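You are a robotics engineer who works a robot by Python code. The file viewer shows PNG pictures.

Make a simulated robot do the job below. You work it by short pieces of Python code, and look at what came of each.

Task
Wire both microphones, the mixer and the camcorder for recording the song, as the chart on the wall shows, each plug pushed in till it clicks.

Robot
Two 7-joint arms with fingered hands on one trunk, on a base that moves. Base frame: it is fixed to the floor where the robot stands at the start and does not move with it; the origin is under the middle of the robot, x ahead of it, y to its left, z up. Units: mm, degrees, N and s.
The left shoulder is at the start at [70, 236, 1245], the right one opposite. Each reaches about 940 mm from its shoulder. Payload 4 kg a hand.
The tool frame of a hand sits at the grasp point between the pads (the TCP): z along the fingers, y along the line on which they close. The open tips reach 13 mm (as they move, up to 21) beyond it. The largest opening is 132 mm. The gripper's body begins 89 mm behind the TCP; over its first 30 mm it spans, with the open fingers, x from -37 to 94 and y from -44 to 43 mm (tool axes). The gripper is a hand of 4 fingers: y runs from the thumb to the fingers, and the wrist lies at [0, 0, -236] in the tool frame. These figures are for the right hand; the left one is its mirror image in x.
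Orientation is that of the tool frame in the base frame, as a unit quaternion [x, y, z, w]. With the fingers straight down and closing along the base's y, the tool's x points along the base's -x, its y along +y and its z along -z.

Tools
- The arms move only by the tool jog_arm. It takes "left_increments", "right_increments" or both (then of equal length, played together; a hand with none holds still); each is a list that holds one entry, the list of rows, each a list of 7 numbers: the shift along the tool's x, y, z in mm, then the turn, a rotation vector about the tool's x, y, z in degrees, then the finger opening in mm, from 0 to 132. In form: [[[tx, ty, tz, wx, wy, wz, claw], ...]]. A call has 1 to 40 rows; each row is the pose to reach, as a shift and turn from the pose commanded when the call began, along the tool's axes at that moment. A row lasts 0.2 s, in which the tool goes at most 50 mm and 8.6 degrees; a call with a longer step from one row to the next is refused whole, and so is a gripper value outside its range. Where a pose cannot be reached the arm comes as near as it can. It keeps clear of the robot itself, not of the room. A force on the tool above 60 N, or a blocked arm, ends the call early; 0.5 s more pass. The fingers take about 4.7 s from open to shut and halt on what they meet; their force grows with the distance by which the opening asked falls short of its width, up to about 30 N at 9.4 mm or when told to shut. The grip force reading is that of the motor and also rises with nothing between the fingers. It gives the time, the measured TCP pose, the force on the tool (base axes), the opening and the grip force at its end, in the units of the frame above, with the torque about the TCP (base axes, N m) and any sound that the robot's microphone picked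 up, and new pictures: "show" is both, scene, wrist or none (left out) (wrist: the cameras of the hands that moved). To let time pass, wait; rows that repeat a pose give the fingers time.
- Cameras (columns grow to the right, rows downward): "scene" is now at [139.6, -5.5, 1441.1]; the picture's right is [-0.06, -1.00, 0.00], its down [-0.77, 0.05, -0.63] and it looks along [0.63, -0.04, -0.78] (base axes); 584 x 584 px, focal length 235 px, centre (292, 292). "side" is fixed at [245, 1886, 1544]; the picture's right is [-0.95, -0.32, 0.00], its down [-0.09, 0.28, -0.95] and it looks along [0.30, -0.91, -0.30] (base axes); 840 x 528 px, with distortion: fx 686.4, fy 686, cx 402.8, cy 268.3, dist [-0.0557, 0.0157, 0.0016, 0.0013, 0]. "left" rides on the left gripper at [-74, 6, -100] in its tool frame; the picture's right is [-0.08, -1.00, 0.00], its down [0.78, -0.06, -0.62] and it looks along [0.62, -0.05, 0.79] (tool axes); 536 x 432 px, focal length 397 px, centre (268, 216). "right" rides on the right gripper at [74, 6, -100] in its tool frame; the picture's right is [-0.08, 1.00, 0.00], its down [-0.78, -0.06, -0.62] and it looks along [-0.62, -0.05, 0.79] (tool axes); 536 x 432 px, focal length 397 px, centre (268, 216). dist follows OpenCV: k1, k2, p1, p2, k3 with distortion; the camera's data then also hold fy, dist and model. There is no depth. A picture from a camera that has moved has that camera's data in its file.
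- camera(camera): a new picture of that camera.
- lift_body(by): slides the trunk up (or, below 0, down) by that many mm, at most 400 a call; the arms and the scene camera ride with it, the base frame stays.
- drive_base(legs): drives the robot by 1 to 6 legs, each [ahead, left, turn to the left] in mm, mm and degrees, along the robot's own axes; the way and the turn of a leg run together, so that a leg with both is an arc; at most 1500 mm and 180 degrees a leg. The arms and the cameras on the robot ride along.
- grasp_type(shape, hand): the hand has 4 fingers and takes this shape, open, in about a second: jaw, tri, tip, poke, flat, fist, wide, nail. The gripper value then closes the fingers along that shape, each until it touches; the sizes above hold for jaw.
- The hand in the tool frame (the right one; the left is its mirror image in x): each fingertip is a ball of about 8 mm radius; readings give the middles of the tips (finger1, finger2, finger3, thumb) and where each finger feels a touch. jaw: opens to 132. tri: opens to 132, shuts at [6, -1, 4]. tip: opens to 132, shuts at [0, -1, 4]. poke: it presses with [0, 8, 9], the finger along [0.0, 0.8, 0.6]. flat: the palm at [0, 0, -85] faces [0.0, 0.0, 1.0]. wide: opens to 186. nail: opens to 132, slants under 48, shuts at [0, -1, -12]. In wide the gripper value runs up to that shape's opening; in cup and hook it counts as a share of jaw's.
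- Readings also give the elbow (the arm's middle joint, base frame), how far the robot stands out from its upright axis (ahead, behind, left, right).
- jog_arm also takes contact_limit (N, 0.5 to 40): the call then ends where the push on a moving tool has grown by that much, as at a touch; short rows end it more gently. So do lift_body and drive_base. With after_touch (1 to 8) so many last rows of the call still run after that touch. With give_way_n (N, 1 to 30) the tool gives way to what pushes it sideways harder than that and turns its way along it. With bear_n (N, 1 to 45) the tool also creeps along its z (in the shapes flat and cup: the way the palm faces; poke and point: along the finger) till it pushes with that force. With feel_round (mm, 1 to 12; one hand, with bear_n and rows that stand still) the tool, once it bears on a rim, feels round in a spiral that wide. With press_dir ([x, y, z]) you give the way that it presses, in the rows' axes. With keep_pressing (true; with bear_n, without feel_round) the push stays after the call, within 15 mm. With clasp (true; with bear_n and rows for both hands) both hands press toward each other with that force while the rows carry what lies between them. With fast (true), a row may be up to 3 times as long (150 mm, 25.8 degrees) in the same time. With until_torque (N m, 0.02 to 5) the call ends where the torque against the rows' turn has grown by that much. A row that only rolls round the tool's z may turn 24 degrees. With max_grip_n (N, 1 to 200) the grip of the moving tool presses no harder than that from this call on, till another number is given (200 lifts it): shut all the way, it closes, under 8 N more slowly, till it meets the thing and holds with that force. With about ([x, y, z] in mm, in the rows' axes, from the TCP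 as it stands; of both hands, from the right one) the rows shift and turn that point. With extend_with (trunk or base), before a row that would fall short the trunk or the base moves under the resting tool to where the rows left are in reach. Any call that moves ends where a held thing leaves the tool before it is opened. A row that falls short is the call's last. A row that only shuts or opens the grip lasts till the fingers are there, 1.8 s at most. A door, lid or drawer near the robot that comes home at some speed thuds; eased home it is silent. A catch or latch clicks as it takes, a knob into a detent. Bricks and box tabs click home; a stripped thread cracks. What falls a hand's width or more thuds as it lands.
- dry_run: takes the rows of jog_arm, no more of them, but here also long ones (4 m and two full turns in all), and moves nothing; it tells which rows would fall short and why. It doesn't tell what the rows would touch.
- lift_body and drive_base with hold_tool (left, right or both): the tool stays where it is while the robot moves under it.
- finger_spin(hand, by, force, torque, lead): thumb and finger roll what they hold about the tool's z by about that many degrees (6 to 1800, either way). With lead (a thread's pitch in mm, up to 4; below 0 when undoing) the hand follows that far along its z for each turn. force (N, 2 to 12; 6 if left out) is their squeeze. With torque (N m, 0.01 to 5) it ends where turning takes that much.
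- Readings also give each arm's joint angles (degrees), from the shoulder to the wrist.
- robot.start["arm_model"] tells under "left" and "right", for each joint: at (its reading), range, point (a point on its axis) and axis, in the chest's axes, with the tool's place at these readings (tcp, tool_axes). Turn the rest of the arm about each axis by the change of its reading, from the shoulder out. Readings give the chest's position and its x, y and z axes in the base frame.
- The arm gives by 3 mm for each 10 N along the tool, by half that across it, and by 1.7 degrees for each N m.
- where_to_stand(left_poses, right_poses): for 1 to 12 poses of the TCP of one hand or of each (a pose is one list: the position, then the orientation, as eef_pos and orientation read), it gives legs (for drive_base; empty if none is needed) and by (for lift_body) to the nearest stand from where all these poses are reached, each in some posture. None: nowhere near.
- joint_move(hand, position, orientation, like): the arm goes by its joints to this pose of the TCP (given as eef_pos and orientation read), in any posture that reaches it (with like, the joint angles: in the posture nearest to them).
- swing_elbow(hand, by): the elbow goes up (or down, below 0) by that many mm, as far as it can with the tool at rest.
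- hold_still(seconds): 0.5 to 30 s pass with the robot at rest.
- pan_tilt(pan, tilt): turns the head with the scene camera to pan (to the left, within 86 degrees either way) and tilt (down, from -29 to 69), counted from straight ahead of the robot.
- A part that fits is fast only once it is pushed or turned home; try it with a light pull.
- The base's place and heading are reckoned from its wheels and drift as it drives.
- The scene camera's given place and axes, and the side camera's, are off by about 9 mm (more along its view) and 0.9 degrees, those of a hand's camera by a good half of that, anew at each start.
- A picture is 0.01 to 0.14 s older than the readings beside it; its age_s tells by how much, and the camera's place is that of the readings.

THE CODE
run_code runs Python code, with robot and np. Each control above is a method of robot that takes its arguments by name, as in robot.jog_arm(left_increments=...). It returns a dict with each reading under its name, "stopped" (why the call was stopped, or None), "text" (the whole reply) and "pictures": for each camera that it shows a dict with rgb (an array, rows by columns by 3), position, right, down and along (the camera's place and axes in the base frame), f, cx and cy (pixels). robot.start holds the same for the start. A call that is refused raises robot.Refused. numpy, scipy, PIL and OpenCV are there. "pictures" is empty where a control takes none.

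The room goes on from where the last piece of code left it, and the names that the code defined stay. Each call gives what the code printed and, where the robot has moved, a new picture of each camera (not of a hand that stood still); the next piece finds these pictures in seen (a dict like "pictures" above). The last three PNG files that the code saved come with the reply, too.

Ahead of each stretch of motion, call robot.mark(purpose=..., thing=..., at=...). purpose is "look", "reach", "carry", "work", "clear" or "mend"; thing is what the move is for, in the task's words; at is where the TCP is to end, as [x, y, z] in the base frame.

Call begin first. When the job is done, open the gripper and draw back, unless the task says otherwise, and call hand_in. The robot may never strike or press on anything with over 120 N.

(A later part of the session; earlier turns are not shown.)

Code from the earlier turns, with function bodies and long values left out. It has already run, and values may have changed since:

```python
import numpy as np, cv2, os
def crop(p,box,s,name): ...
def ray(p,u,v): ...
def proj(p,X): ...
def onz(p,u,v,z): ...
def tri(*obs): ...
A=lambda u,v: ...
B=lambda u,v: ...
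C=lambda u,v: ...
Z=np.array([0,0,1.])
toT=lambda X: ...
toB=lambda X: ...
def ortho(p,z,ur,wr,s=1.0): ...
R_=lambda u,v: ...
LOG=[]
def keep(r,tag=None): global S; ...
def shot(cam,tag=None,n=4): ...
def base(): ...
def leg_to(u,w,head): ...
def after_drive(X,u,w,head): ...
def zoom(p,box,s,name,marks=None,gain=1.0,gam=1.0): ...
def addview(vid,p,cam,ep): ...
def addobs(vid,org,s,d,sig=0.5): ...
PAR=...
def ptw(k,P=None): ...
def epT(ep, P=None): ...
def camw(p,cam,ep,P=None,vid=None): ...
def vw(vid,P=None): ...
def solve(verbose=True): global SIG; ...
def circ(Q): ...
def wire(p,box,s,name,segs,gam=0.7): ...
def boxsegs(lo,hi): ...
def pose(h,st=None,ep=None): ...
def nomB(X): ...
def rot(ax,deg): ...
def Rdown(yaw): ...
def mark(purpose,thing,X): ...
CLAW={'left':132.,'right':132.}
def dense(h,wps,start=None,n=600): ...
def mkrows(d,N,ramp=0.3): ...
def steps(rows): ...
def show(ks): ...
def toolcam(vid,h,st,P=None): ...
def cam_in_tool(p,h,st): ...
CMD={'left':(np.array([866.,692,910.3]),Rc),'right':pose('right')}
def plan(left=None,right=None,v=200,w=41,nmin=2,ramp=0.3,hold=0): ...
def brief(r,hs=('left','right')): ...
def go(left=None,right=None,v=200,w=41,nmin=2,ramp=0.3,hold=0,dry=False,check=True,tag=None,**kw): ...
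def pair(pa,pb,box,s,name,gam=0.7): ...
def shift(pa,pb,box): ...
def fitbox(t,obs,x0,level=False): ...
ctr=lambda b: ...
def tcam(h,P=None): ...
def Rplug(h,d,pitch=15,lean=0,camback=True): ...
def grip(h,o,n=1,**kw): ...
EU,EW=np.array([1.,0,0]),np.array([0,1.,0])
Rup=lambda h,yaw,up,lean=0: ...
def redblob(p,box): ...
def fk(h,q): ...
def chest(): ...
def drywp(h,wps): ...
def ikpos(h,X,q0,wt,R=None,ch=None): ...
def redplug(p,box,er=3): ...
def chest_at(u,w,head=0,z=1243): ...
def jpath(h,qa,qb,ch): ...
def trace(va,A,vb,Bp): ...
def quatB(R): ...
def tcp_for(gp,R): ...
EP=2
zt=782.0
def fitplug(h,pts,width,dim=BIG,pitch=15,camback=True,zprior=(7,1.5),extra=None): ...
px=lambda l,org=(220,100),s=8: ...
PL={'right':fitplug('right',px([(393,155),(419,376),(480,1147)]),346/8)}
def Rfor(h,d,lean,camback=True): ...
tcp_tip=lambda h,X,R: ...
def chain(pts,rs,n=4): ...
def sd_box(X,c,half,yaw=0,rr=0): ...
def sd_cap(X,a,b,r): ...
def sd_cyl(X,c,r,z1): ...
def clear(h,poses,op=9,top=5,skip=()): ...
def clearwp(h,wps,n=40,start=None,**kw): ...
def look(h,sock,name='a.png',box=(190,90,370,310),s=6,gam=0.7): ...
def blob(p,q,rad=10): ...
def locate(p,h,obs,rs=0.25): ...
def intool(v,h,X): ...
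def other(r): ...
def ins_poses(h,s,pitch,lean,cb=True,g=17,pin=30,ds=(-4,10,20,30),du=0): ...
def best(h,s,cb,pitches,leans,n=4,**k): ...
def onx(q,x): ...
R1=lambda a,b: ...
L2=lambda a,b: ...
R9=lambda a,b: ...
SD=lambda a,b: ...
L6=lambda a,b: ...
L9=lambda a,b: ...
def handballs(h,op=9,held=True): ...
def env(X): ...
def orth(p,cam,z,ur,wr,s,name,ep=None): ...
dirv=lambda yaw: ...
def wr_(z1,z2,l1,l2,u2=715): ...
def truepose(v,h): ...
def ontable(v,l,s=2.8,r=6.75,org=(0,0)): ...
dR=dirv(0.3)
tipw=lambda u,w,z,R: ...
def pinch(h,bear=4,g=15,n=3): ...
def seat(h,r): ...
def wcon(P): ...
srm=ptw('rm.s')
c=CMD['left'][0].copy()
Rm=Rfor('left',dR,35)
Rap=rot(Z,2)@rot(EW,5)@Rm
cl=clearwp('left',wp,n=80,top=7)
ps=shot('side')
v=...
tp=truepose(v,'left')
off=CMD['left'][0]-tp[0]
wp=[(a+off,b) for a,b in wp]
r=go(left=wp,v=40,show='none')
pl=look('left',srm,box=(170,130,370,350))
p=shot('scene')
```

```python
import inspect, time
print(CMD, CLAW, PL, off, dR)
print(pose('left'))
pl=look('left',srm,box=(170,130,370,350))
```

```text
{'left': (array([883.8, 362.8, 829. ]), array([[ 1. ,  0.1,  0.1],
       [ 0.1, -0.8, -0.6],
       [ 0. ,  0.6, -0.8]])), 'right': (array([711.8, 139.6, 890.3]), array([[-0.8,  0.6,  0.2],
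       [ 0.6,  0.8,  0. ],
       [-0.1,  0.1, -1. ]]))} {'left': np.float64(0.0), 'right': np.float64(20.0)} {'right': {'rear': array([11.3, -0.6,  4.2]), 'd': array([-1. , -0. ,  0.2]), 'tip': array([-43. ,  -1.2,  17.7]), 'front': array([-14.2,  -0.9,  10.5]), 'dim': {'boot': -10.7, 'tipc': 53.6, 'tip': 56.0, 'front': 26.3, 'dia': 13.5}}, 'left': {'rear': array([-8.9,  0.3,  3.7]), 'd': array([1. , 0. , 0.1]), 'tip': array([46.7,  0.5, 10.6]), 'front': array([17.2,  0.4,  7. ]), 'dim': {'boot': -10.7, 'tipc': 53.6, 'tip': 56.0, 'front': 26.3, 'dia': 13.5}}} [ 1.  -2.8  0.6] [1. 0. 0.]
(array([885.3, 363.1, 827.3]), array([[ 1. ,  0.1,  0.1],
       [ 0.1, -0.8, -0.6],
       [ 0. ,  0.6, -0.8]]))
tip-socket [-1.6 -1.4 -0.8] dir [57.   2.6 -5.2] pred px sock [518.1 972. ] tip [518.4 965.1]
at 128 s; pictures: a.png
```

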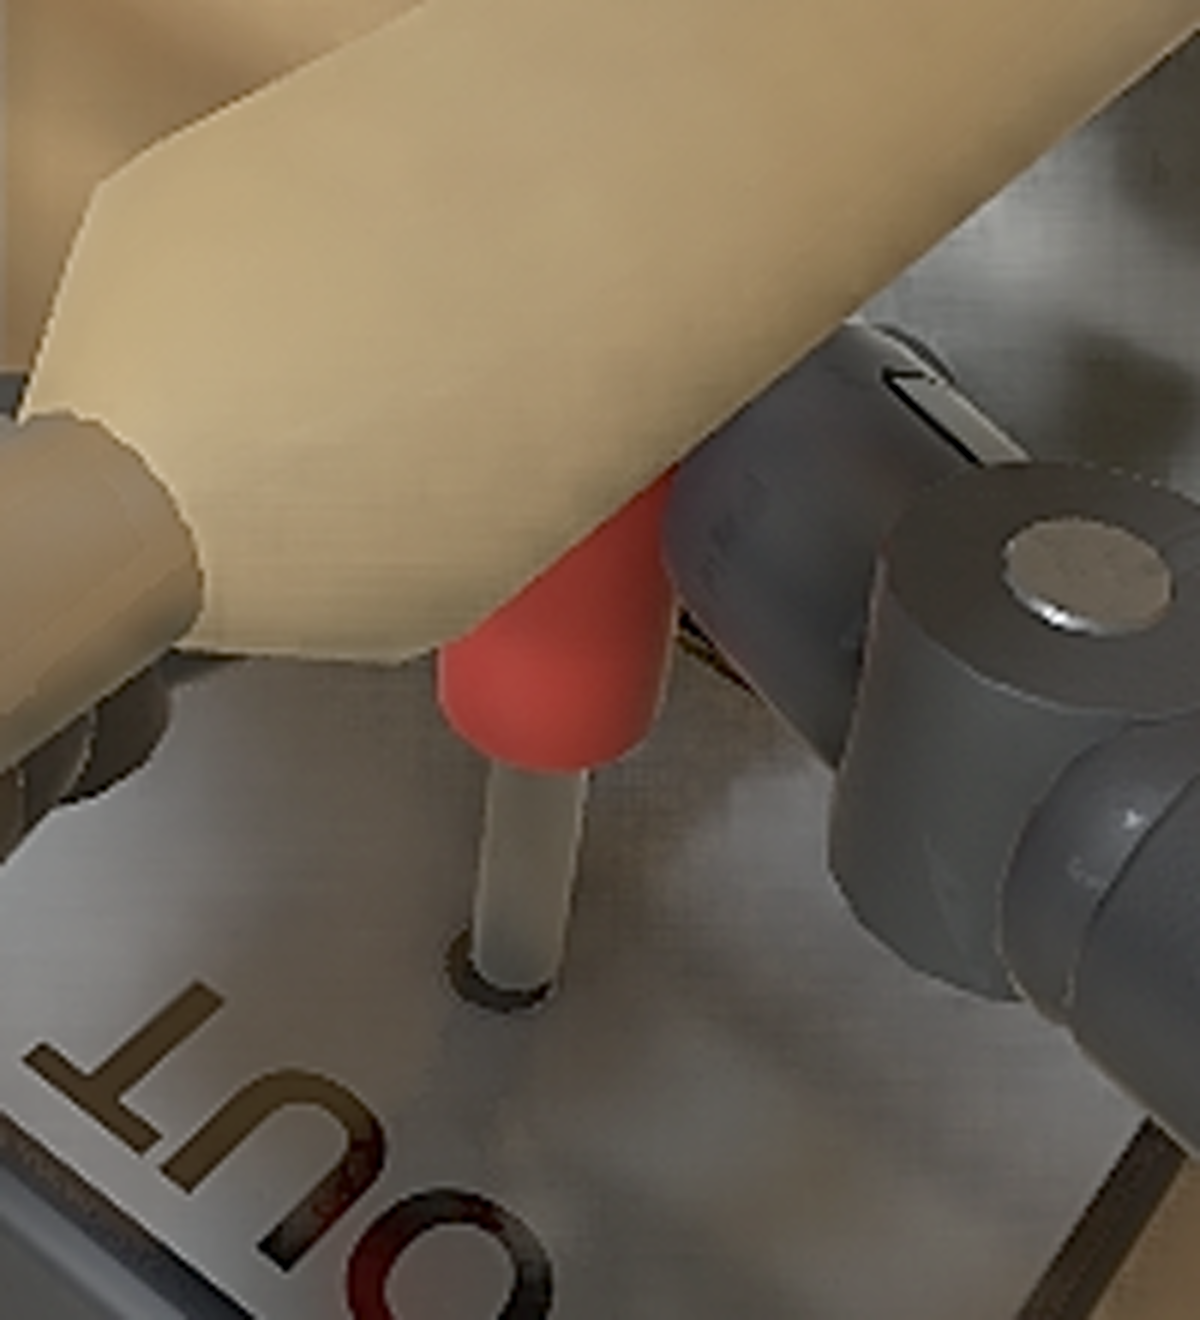

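```python
np.set_printoptions(precision=2,suppress=True)
import dis
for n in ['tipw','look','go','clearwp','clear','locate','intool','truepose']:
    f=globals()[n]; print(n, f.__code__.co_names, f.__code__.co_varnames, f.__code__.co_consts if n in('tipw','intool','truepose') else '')
print(Rap, Rm, srm, ptw('rm.s'))
print('cmd tip', CMD['left'][0]+CMD['left'][1]@PL['left']['tip'])
print(tipw(0,0,0,Rap)[0]+Rap@PL['left']['tip'])
p,R=pose('left'); print('read tip',p+R@PL['left']['tip'], R@PL['left']['d'], Rm@PL['left']['d'])
```

```text
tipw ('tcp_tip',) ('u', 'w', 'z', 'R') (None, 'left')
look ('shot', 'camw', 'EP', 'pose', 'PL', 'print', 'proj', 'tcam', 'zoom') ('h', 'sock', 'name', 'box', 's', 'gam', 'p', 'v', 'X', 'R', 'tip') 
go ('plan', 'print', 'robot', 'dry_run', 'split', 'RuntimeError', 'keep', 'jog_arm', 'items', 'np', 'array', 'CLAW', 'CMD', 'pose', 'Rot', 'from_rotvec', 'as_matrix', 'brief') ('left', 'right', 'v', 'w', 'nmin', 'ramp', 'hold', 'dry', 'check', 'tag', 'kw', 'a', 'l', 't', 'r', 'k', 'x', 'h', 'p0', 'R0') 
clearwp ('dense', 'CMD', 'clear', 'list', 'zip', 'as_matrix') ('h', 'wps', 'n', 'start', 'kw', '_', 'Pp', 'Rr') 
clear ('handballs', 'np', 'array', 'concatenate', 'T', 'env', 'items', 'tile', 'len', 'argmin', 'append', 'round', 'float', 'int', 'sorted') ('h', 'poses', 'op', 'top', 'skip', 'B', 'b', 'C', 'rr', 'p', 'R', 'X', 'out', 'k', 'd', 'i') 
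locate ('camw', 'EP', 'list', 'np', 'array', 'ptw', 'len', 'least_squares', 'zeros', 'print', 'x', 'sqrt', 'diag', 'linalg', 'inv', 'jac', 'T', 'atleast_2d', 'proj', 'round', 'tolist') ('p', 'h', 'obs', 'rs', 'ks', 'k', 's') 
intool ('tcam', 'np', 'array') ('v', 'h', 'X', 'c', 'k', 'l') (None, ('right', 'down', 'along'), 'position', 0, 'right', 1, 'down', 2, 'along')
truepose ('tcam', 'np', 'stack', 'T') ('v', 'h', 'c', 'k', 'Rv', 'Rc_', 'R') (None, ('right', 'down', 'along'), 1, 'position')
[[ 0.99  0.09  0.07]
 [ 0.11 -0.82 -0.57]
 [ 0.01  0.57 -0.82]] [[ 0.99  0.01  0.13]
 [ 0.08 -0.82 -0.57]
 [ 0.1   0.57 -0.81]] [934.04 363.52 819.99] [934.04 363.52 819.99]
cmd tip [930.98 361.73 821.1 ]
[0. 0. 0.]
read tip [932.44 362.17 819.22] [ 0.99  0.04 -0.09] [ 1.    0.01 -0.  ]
at 128 s; pictures: none, as the robot has not moved
```

```python
from scipy.spatial.transform import Rotation as Rot, Slerp
def mixR(Ra,Rb,t): return Slerp([0,1],Rot.from_matrix([Ra,Rb]))([t]).as_matrix()[0]
t0=CMD['left'][0]+CMD['left'][1]@PL['left']['tip']
c=t0+0.8*Rap[:,1]-0.4*Rap[:,2]
print(c)
w1=tipw(c[0]+3,c[1],c[2],mixR(Rap,Rm,0.25))
w2=tipw(c[0]+11,c[1],c[2],Rm)
wps=[(w1[0],w1[1],0),(w2[0],w2[1],0)]
print(clearwp('left',[(a-off,b,o) for a,b,o in wps],start=(CMD['left'][0]-off,CMD['left'][1])))
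w3=tipw(c[0]+39,c[1],c[2],Rm)
print(clear('left',[(w3[0]-off,Rm)]))
mark('work','red plug into red mic OUT',w3[0])
r=go(left=wps,v=12,contact_limit=5,show='none'); other(r)
pl=look('left',srm,box=(170,130,370,350))
```

```text
[931.02 361.3  821.88]
[(3.8, 'disc', 'thumb', 39), (6.5, 'needle', 'side+1', 0), (6.9, 'rings', 'thumb', 0), (13.7, 'sign', 'side+1', 0), (19.5, 'spindle', 'side+1', 39)]
[(3.0, 'rm', 'thumb', 0), (14.1, 'needle', 'cam', 0), (21.7, 'spindle', 'cam', 0), (23.1, 'table', 'thumb', 0), (25.0, 'disc', 'thumb', 0)]
t 129.5 stopped: None {'left_touch': [None, [0.0, 7.1, 4.9], None, [-1.3, -7.3, 4.6]]}
  left [894.02 365.23 825.9 ] cmd [894.36 364.05 825.63] F [-1.25  1.3  -0.3 ] T [-9. 49. 20.] open 10.4 grip 15.2 q [85.0, -2.6, -114.7, 71.5, -29.3, 3.3, 80.6]
[]
tip-socket [ 7.63 -0.86  1.94] dir [57.3   0.53 -0.26] pred px sock [564.45 904.05] tip [518.37 965.05]
at 130 s; pictures: scene, left, side, a.png
```

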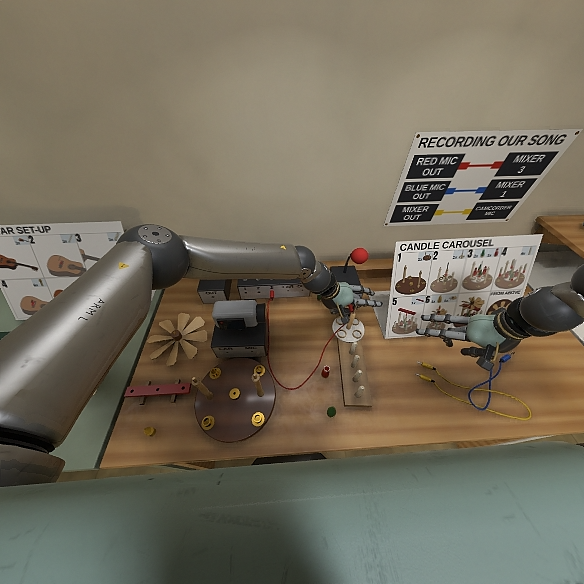

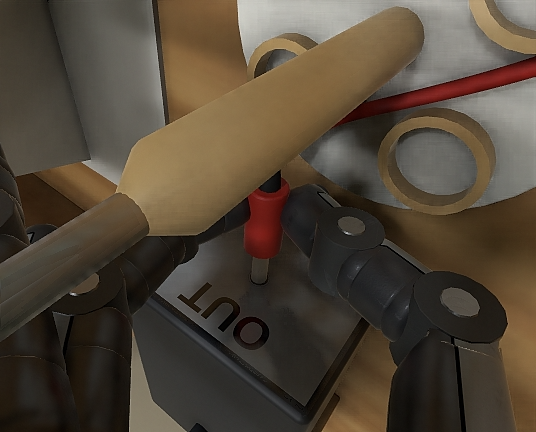

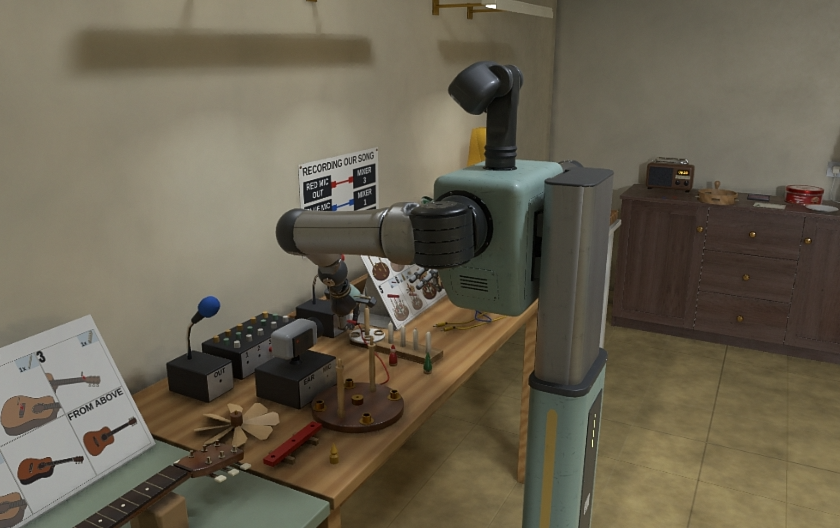

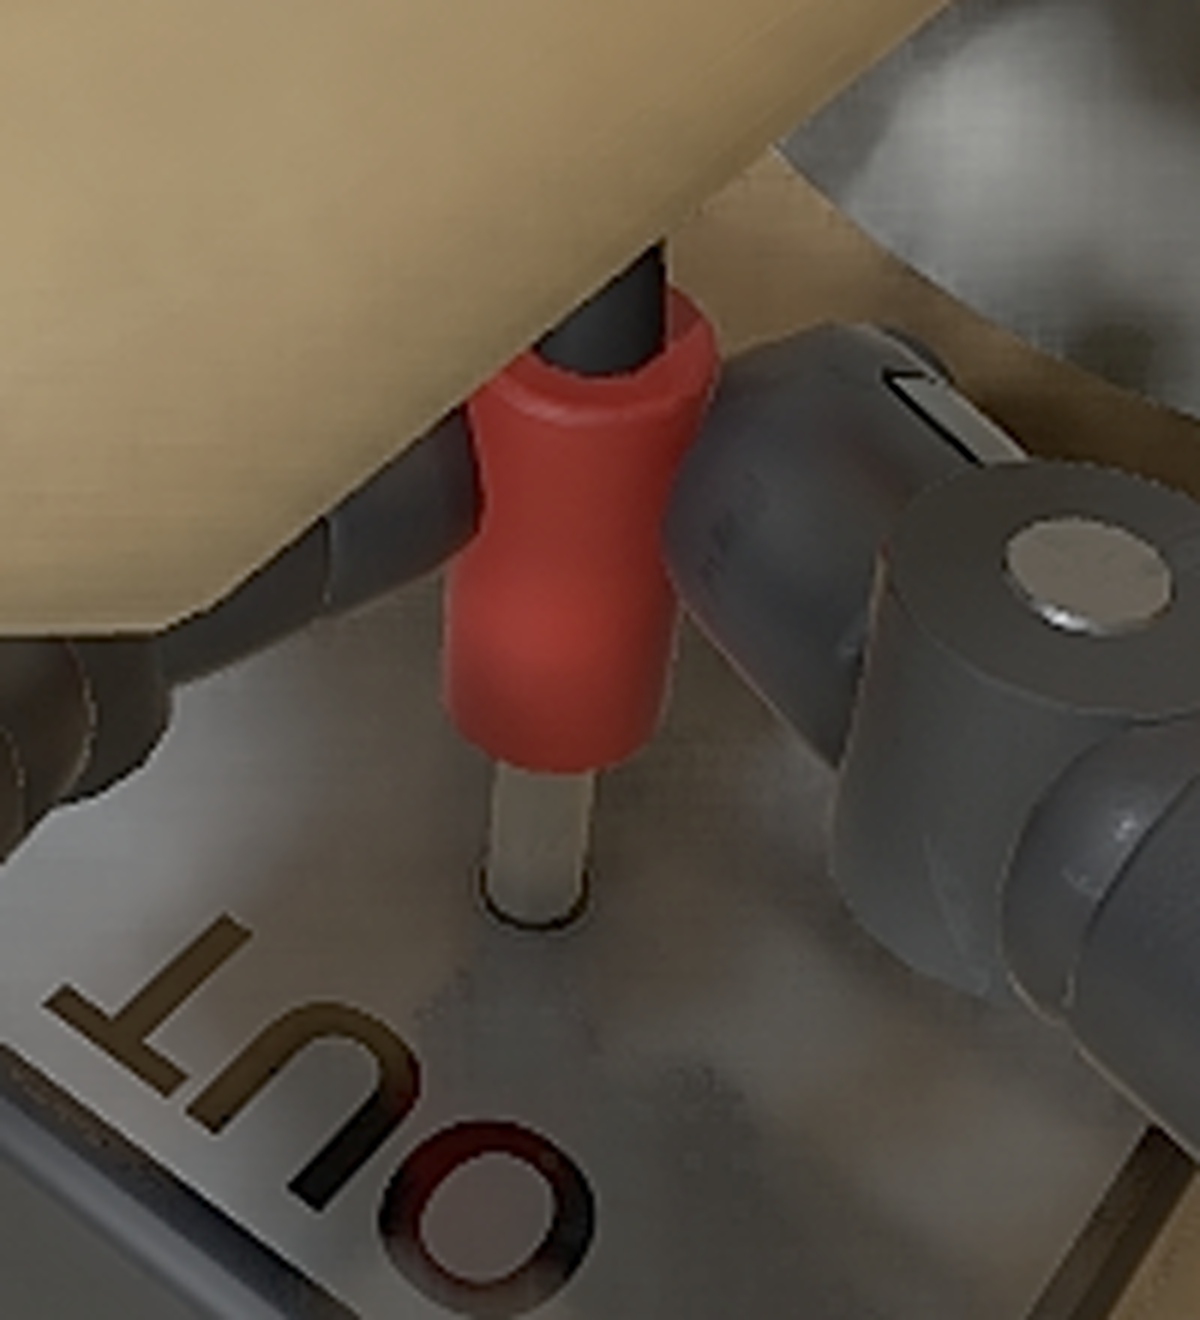

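```python
X=CMD['left'][0]+np.array([27,0.6,0])
r=go(left=[(X,Rm,0)],v=18,contact_limit=13,show='none'); other(r); print(r['text'][-600:])
pl=look('left',srm,box=(170,130,370,350))
```

```text
t 131.6 stopped: stopped in row 8 (left hand): the force on the tool changed by as much as was asked; the commanded pose now lies on the row's line, as far along as the tool got {'left_touch': [None, [0.1, 5.0, 5.2], None, [0.4, -6.8, 4.3]], 'stopped in row 8 (left hand)': "the force on the tool changed by as much as was asked; the commanded pose now lies on the row's line, as far along as the tool got"}
  left [902.61 366.03 825.8 ] cmd [902.61 366.03 825.8 ] F [-3.78  1.25  0.6 ] T [-26. -25. -20.] open 10.0 grip 14.1 q [84.8, -3.2, -114.6, 68.9, -29.5, 5.3, 79.2]
["stopped in row 8 (left hand): the force on the tool changed by as much as was asked; the commanded pose now lies on the row's line, as far along as the tool got"]
es: [109.9, 97.1, -116.7, 126.4, -75.0, -9.8, 64.1]
right_elbow: [401.0, -70.6, 1224.6]
left joints allow a turn about the tool's z of: [280.0, -160.0]
trunk travel left (down, up): [-722.0, 218.0]
robot x, y, heading: [433.7, 514.9, -9.2]
stands out: [600.0, 288.0, 297.0, 657.0]
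chest position: [436.3, 513.2, 1242.5]
chest axes: [[0.9876, -0.1572, -0.0022], [0.1572, 0.9876, 0.0019], [0.0019, -0.0023, 1.0]]
head pan, tilt: [-3.5, 50.6]
stopped in row 8 (left hand): the force on the tool changed by as much as was asked; the commanded pose now lies on the row's line, as far along as the tool got
tip-socket [16.19 -0.37  1.86] dir [57.3   0.16 -0.25] pred px sock [566.01 789.06] tip [518.37 965.05]
at 132 s; pictures: scene, left, side, a.png
```

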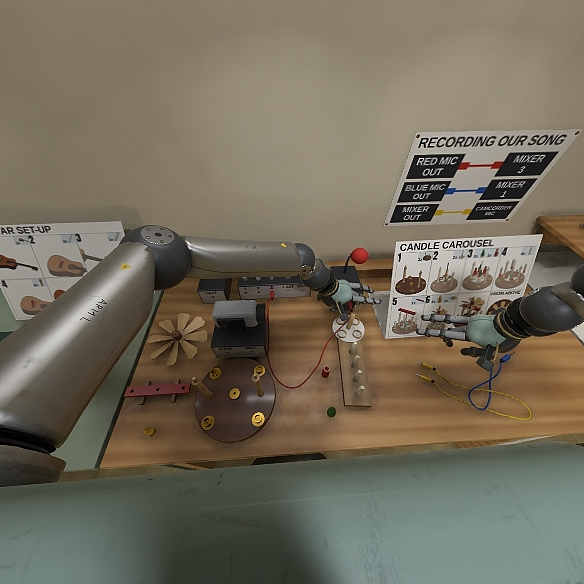

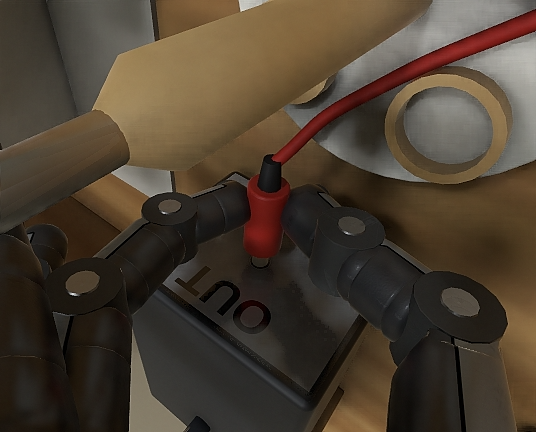

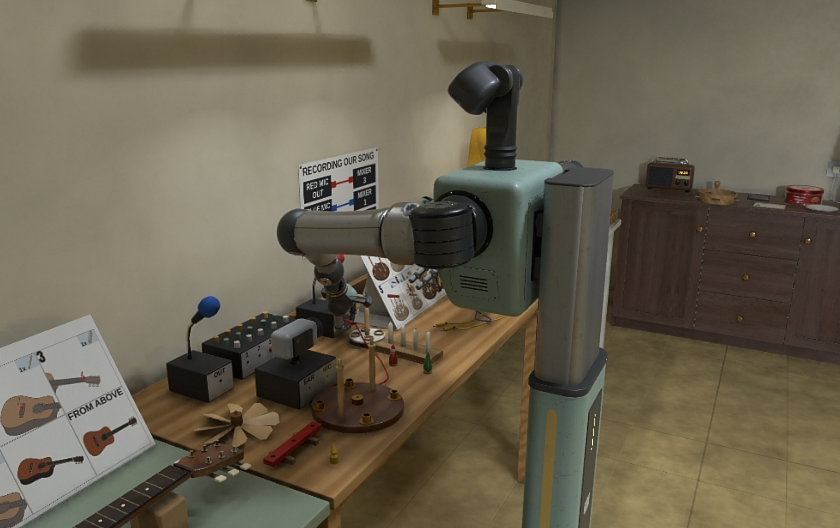

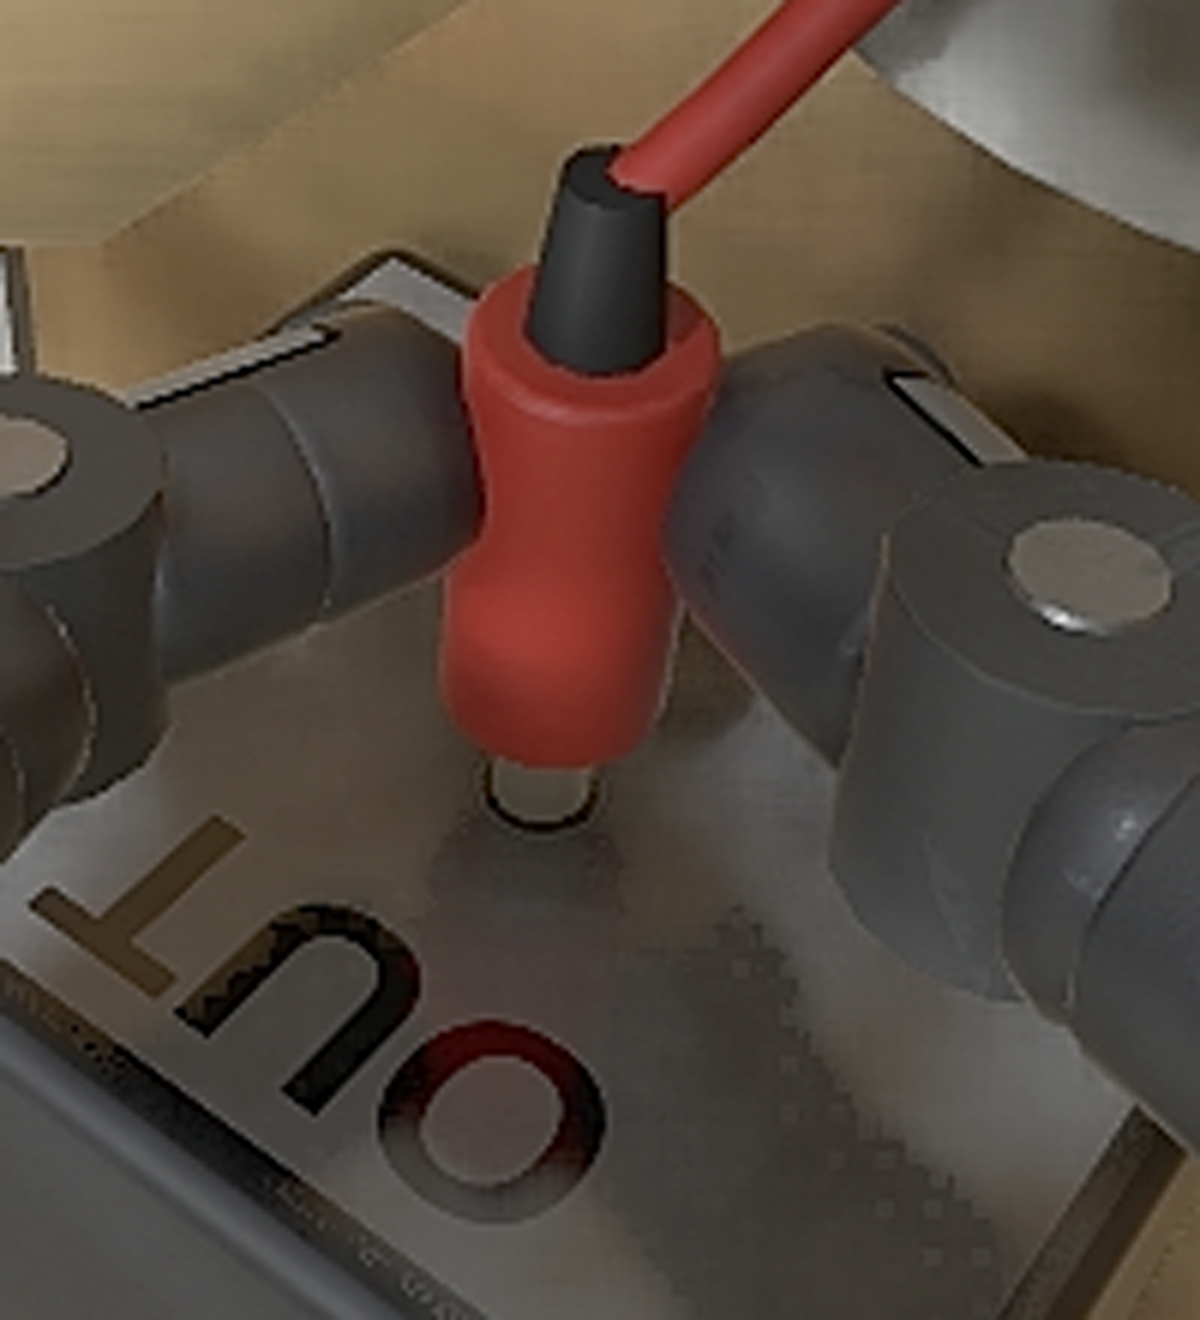

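```python
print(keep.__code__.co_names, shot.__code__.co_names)
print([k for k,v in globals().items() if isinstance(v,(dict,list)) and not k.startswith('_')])
print({k:v for k,v in r.items() if 'left' in k and k not in('pictures',)})
zoom(pl,(120,150,400,432),4,'a.png',gam=0.55)
print([k for k in PAR])
```

```text
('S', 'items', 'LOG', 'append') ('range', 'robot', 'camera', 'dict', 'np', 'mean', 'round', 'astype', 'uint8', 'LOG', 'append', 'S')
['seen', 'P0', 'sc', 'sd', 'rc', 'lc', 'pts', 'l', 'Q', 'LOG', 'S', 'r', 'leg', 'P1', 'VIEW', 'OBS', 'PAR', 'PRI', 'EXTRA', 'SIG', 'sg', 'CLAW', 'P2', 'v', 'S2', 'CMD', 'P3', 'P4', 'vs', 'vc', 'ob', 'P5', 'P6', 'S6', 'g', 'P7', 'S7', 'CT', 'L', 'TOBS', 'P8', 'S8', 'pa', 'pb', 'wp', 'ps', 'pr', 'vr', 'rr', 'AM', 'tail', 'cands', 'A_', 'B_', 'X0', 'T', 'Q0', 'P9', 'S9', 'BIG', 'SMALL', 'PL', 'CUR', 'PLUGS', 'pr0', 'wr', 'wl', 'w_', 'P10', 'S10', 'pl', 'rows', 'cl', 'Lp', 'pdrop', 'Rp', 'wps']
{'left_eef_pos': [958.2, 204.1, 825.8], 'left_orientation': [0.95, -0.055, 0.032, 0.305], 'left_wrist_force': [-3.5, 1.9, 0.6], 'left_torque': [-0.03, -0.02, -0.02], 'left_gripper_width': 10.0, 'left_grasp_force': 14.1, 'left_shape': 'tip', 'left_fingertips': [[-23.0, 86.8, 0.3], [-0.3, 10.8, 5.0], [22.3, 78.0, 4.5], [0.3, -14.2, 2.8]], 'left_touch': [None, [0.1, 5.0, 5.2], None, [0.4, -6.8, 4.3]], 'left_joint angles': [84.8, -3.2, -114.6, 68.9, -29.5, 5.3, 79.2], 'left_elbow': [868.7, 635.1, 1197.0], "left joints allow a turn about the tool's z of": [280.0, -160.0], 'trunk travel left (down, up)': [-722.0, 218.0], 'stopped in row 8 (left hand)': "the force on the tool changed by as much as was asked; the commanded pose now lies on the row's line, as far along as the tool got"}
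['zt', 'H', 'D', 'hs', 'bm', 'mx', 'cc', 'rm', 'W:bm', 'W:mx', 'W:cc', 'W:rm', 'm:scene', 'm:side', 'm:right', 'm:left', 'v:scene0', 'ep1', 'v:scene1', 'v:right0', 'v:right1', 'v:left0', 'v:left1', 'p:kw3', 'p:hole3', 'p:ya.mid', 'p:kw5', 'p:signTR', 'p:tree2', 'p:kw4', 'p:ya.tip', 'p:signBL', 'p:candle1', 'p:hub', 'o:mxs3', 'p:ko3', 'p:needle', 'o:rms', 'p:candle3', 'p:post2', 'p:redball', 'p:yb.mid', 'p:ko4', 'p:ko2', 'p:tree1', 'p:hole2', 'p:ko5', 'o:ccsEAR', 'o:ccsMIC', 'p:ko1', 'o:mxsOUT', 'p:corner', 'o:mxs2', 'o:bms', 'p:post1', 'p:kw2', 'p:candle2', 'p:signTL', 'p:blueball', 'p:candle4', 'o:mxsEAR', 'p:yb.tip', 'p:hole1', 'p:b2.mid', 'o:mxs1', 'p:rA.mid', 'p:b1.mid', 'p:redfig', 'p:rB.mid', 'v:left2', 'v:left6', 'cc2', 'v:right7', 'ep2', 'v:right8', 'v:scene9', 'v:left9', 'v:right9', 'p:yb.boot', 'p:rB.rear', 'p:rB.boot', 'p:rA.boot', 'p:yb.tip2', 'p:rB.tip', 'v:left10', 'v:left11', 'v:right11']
at 132 s; pictures: a.png
```

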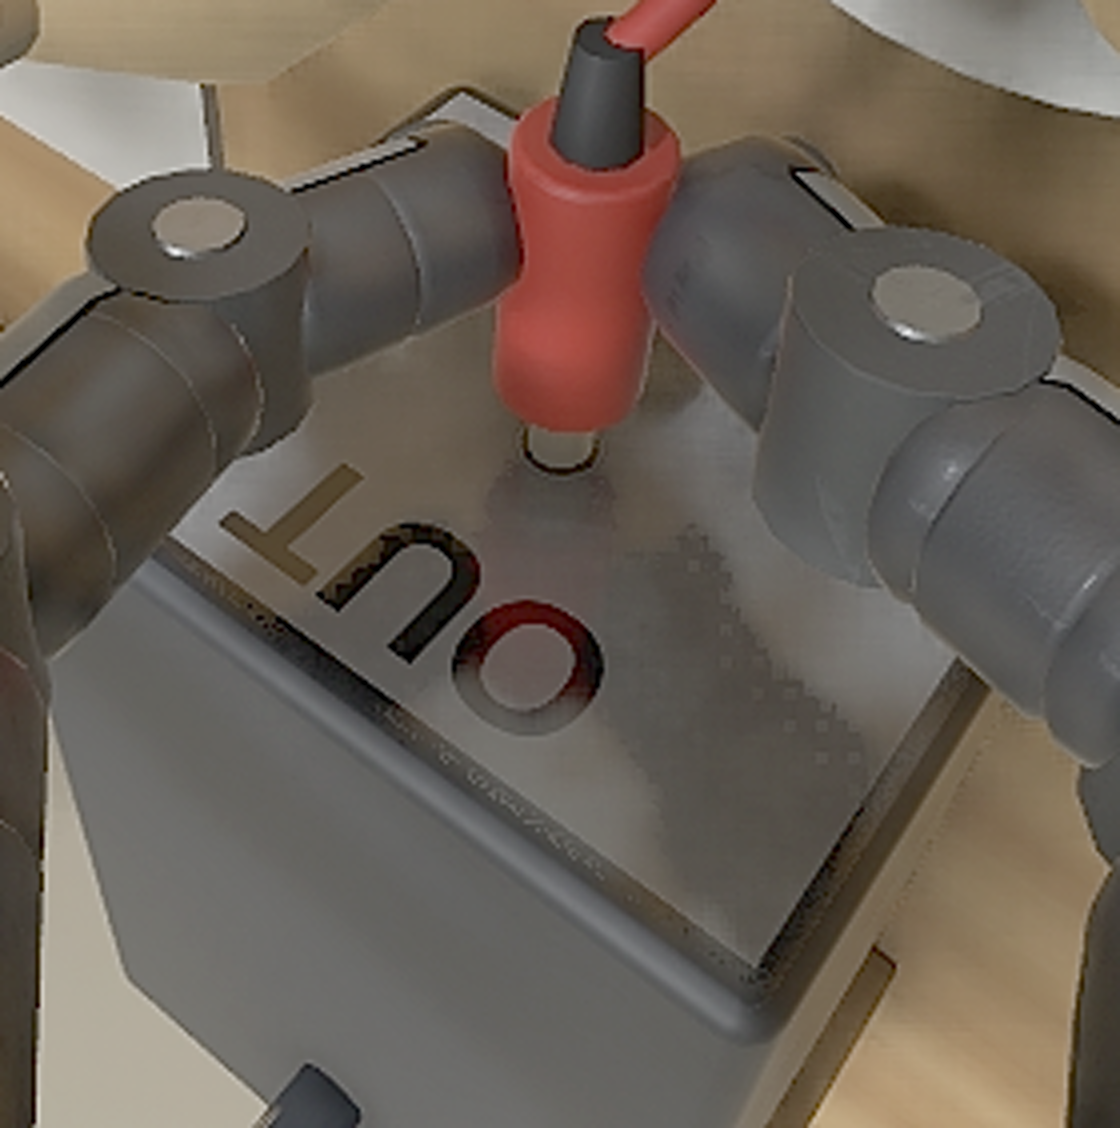

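```python
print(len(LOG), type(LOG[0]))
for i,e in enumerate(LOG):
    rr_=e[1] if isinstance(e,(tuple,list)) else e
    if not isinstance(rr_,dict): 
        print(i,type(rr_)); continue
    if 'right_eef_pos' in rr_ or 'left_eef_pos' in rr_:
        t=rr_.get('time',rr_.get('t'))
        out=[i,t]
        for h in('right','left'):
            if h+'_eef_pos' in rr_: out+= [h[0],pose(h,rr_)[0].round(1),rr_.get(h+'_wrist_force'),rr_.get(h+'_grasp_force')]
        print(*out,(rr_.get('stopped') or '')[:20],rr_.get('heard',''))
```

```text
92 <class 'tuple'>
0 <class 'str'>
1 <class 'str'>
2 <class 'str'>
3 <class 'str'>
4 <class 'str'>
5 <class 'str'>
6 <class 'str'>
7 <class 'str'>
8 <class 'str'>
9 <class 'str'>
10 <class 'str'>
11 <class 'str'>
12 <class 'str'>
13 <class 'str'>
14 <class 'str'>
15 <class 'str'>
16 <class 'str'>
17 <class 'str'>
18 <class 'str'>
19 <class 'str'>
20 <class 'str'>
21 <class 'str'>
22 <class 'str'>
23 <class 'str'>
24 <class 'str'>
25 <class 'str'>
26 <class 'str'>
27 <class 'str'>
28 <class 'str'>
29 <class 'str'>
30 <class 'str'>
31 <class 'str'>
32 <class 'str'>
33 <class 'str'>
34 <class 'str'>
35 <class 'str'>
36 <class 'str'>
37 <class 'str'>
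38 <class 'str'>
39 <class 'str'>
40 <class 'str'>
41 <class 'str'>
42 <class 'str'>
43 <class 'str'>
44 <class 'str'>
45 <class 'str'>
46 <class 'str'>
47 <class 'str'>
48 <class 'str'>
49 <class 'str'>
50 <class 'str'>
51 <class 'str'>
52 <class 'str'>
53 <class 'str'>
54 <class 'str'>
55 <class 'str'>
56 <class 'str'>
57 <class 'str'>
58 <class 'str'>
59 <class 'str'>
60 <class 'str'>
61 <class 'str'>
62 <class 'str'>
63 <class 'str'>
64 <class 'str'>
65 <class 'str'>
66 <class 'str'>
67 <class 'str'>
68 <class 'str'>
69 <class 'str'>
70 <class 'str'>
71 <class 'str'>
72 <class 'str'>
73 <class 'str'>
74 <class 'str'>
75 <class 'str'>
76 <class 'str'>
77 <class 'str'>
78 <class 'str'>
79 <class 'str'>
80 <class 'str'>
81 <class 'str'>
82 <class 'str'>
83 <class 'str'>
84 <class 'str'>
85 <class 'str'>
86 <class 'str'>
87 <class 'str'>
88 <class 'str'>
89 <class 'str'>
90 <class 'str'>
91 <class 'str'>
at 132 s; pictures: none, as the robot has not moved
```

```python
print([type(x) for x in LOG[-1]],[type(x) for x in LOG[-2]], LOG[-1][:2])
from collections import Counter
print([(i,e[0],e[1]) for i,e in enumerate(LOG)][-45:])
```

```text
[<class 'NoneType'>, <class 'str'>, <class 'dict'>, <class 'dict'>] [<class 'NoneType'>, <class 'str'>, <class 'dict'>, <class 'dict'>] (None, 'left')
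[(47, None, 'scene'), (48, None, 'side'), (49, None, 'scene'), (50, None, 'side'), (51, None, 'scene'), (52, None, 'side'), (53, None, 'scene'), (54, None, 'side'), (55, None, 'scene'), (56, None, 'side'), (57, None, 'scene'), (58, None, 'side'), (59, 'd2', 'scene'), (60, 'p9', 'scene'), (61, 'p9', 'left'), (62, 'p9', 'right'), (63, 'p9', 'side'), (64, None, 'right'), (65, None, 'right'), (66, None, 'right'), (67, None, 'side'), (68, None, 'right'), (69, None, 'right'), (70, None, 'right'), (71, None, 'side'), (72, None, 'right'), (73, None, 'right'), (74, 'p10', 'scene'), (75, 'p10', 'left'), (76, 'p10', 'right'), (77, None, 'left'), (78, None, 'left'), (79, None, 'left'), (80, None, 'scene'), (81, None, 'side'), (82, None, 'left'), (83, None, 'left'), (84, None, 'left'), (85, None, 'scene'), (86, None, 'side'), (87, None, 'left'), (88, None, 'scene'), (89, None, 'left'), (90, None, 'left'), (91, None, 'left')]
at 132 s; pictures: none, as the robot has not moved
```

```python
for i in range(64,77):
    st=LOG[i][3]
    if 'right_eef_pos' in st:
        p,R=pose('right',st); print(i,LOG[i][1],p,st.get('right_wrist_force'),st.get('right_torque'),st.get('right_grasp_force'))
from PIL import Image
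ims=[LOG[i][2]['rgb'][130:350,170:370] for i in (66,68,69,70,72,73)]
im=np.concatenate([np.concatenate(ims[:3],1),np.concatenate(ims[3:],1)],0)
Image.fromarray((255*(im/255.)**0.6).astype(np.uint8)).resize((1500,1100),Image.BICUBIC).save('b.png')
a,b=LOG[90][2],LOG[91][2]
im=np.concatenate([a['rgb'],b['rgb']],1)
Image.fromarray((255*(im/255.)**0.6).astype(np.uint8)).resize((1072*2,432*2),Image.BICUBIC).save('a.png')
```

```text
64 right [932.92 613.63 826.2 ] [0.2, -0.3, -0.6] [0.01, -0.01, 0.01] 14.9
65 right [951.52 614.56 829.  ] [3.4, -1.0, -0.2] [0.0, -0.03, -0.02] 12.9
66 right [967.17 614.3  830.5 ] [-8.0, -3.1, 6.5] [0.0, 0.05, 0.06] 5.5
67 side [967.17 614.3  830.5 ] [-8.0, -3.1, 6.5] [0.0, 0.05, 0.06] 5.5
68 right [948.19 617.56 826.8 ] [-0.6, -0.3, 0.3] [-0.01, 0.02, 0.0] 0.0
69 right [948.5 616.9 825.9] [-3.3, 0.3, -0.6] [0.02, 0.02, 0.0] 30.1
70 right [962.9  616.23 824.7 ] [-10.4, -0.4, 0.9] [0.01, 0.04, 0.0] 29.6
71 side [962.9  616.23 824.7 ] [-10.4, -0.4, 0.9] [0.01, 0.04, 0.0] 29.6
72 right [962.44 615.95 825.1 ] [-3.4, 0.3, -0.3] [0.0, 0.03, 0.02] 30.4
73 right [961.51 617.32 825.7 ] [2.8, -2.0, 0.1] [-0.02, 0.01, 0.0] 30.8
74 scene [711.91 139.68 890.2 ] [0.5, 0.2, -0.3] [-0.01, -0.01, 0.01] 0.1
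75 left [711.91 139.68 890.2 ] [0.5, 0.2, -0.3] [-0.01, -0.01, 0.01] 0.1
76 right [711.91 139.68 890.2 ] [0.5, 0.2, -0.3] [-0.01, -0.01, 0.01] 0.1
at 132 s; pictures: b.png
```

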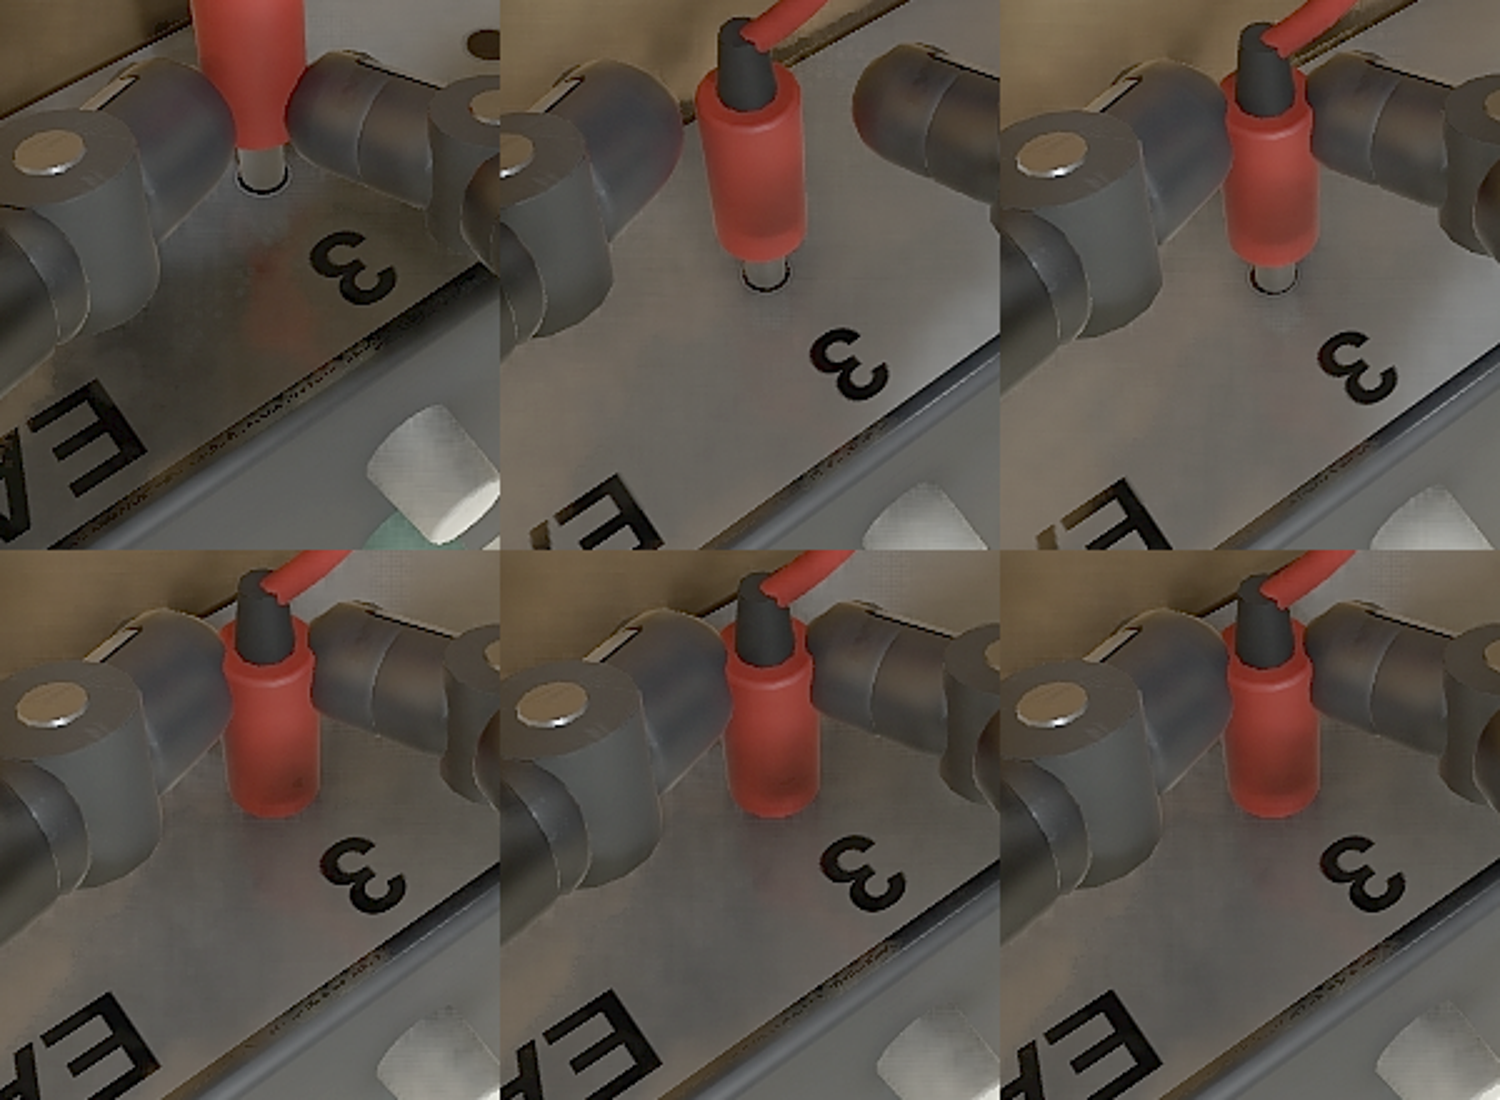

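```python
for i,n in((90,'a.png'),(91,'b.png')):
    p=LOG[i][2]; v=camw(p,'left',EP)
    ms=[proj(v,ptw(k)) for k in('rm.FLt','rm.FRb','rm.FLb','rm.FRt','rm.s','rm.BRt')]
    print(np.round(np.array(ms)*2.4))
    zoom(p,(0,0,536,432),2.4,n,gam=0.55)
```

```text
[[ 754. 1025.]
 [ 572.  447.]
 [ 966.  670.]
 [ 291.  665.]
 [ 634.  674.]
 [ 374.  964.]]
[[761. 980.]
 [570. 405.]
 [979. 624.]
 [279. 619.]
 [634. 628.]
 [371. 944.]]
at 132 s; pictures: a.png, b.png
```

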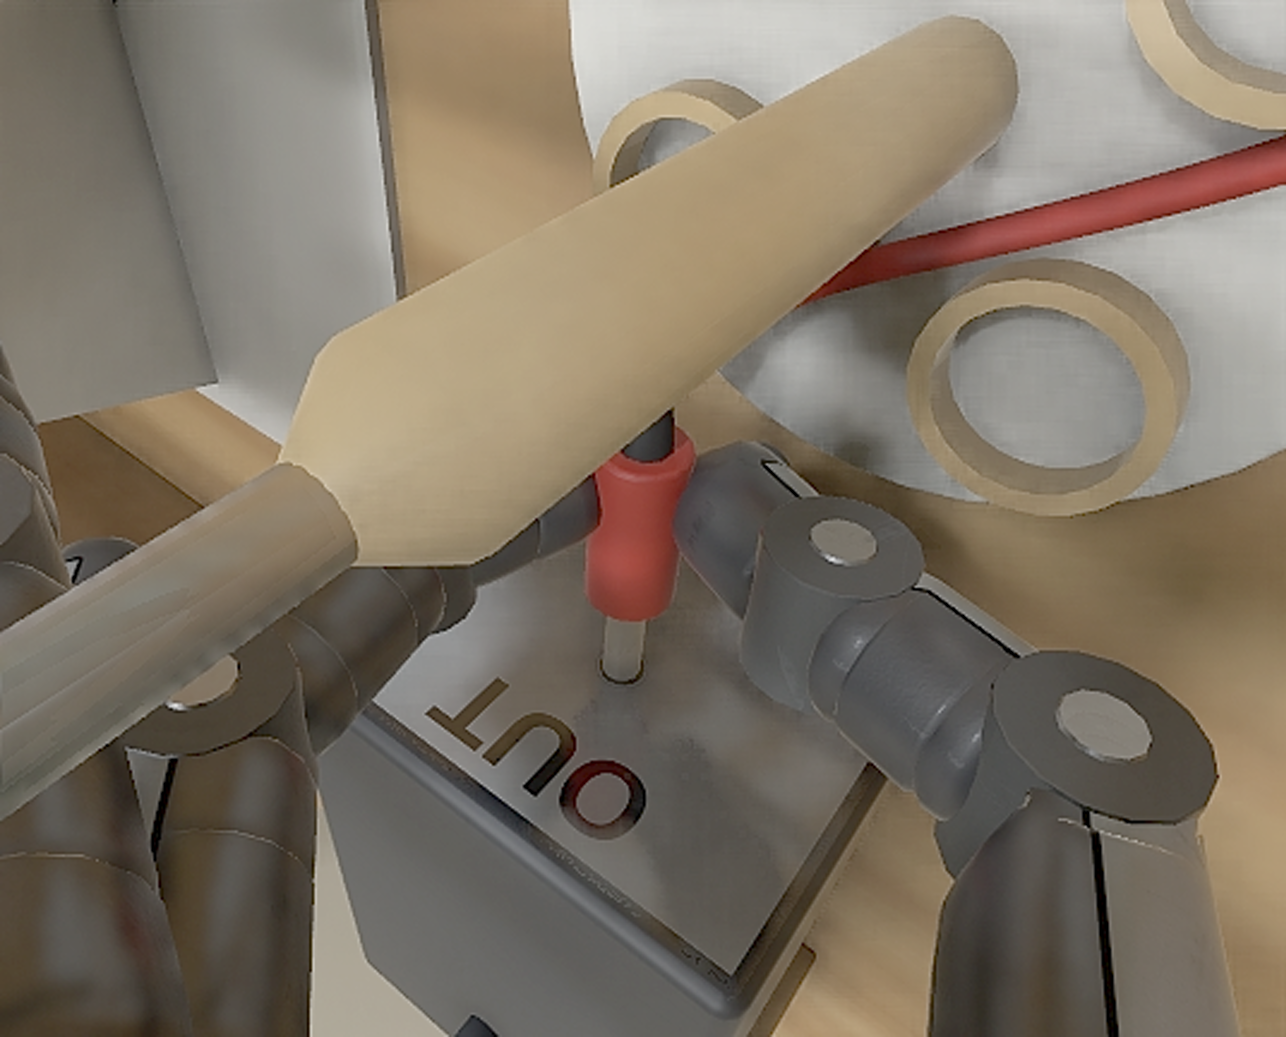

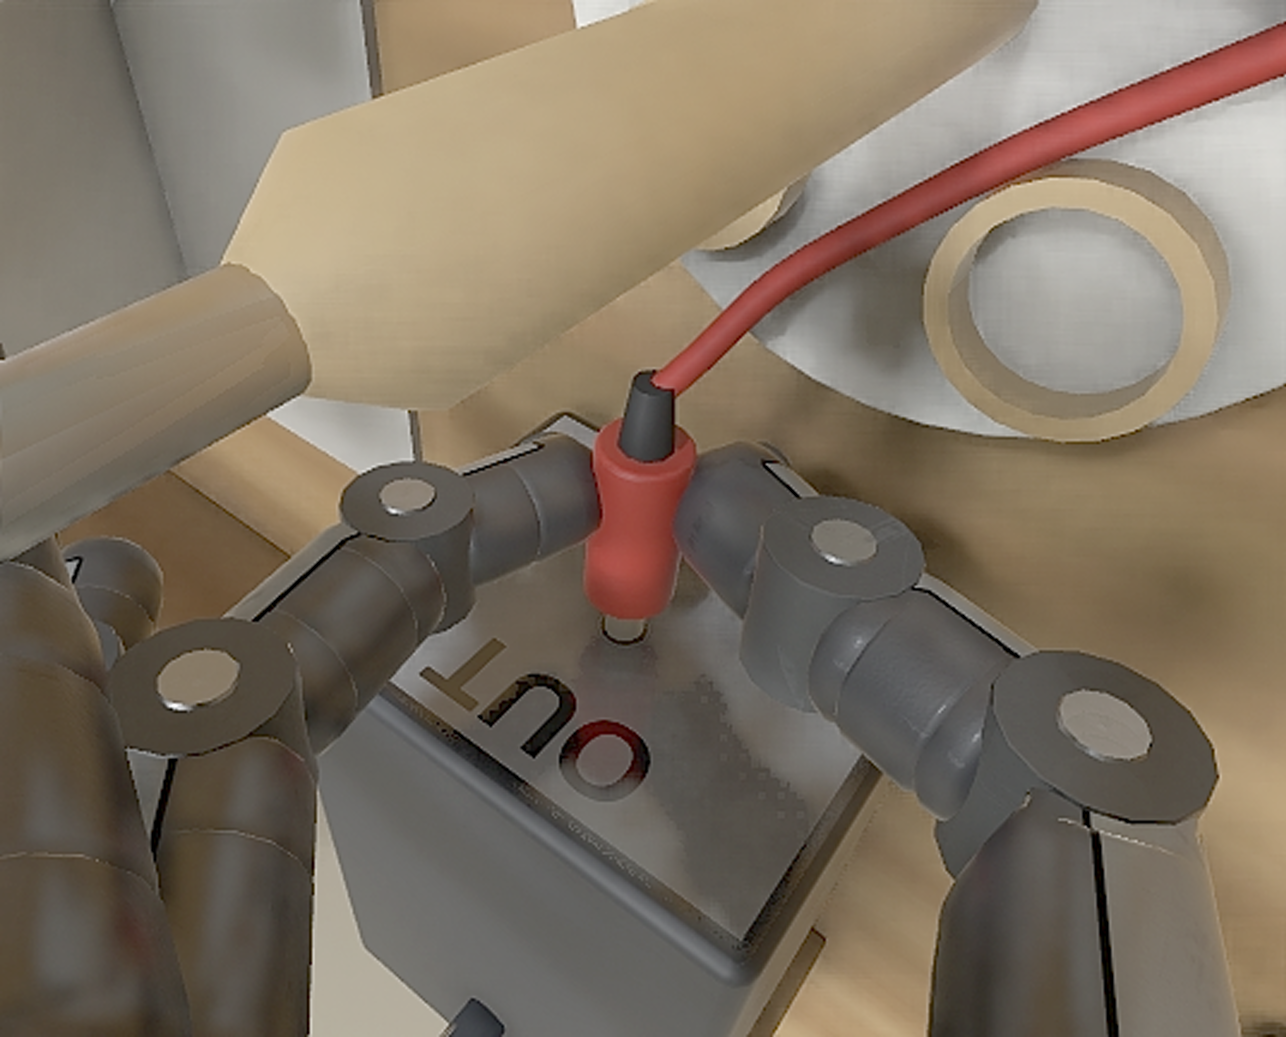

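```python
X=CMD['left'][0]+np.array([18,0.3,0])
r=go(left=[(CMD['left'][0]+np.array([0.5,0,0]),CMD['left'][1],0),(X,Rm,0)],v=10,ramp=0.5,contact_limit=23,max_grip_n=30,show='none'); other(r)
print(r['left_fingertips'])
pl=look('left',srm,box=(170,130,370,350))
```

```text
t 134.7 stopped: None {'left_touch': [None, [-0.6, 6.9, 5.3], None, [-0.1, -7.0, 4.5]], 'heard': 'snap'}
  left [915.43 365.71 825.7 ] cmd [920.61 366.33 825.8 ] F [-12.87   3.17   2.6 ] T [ 13.  43. -20.] open 10.1 grip 29.7 q [84.3, -4.3, -114.7, 64.9, -29.9, 8.2, 77.9]
['heard: snap']
[[-23.0, 86.8, 0.3], [0.4, 11.4, 3.9], [22.3, 78.1, 2.9], [0.8, -12.8, 2.5]]
tip-socket [28.99 -1.01  1.65] dir [57.3  -0.23 -0.38] pred px sock [567.18 706.48] tip [518.37 965.05]
at 135 s; pictures: scene, left, side, a.png
```

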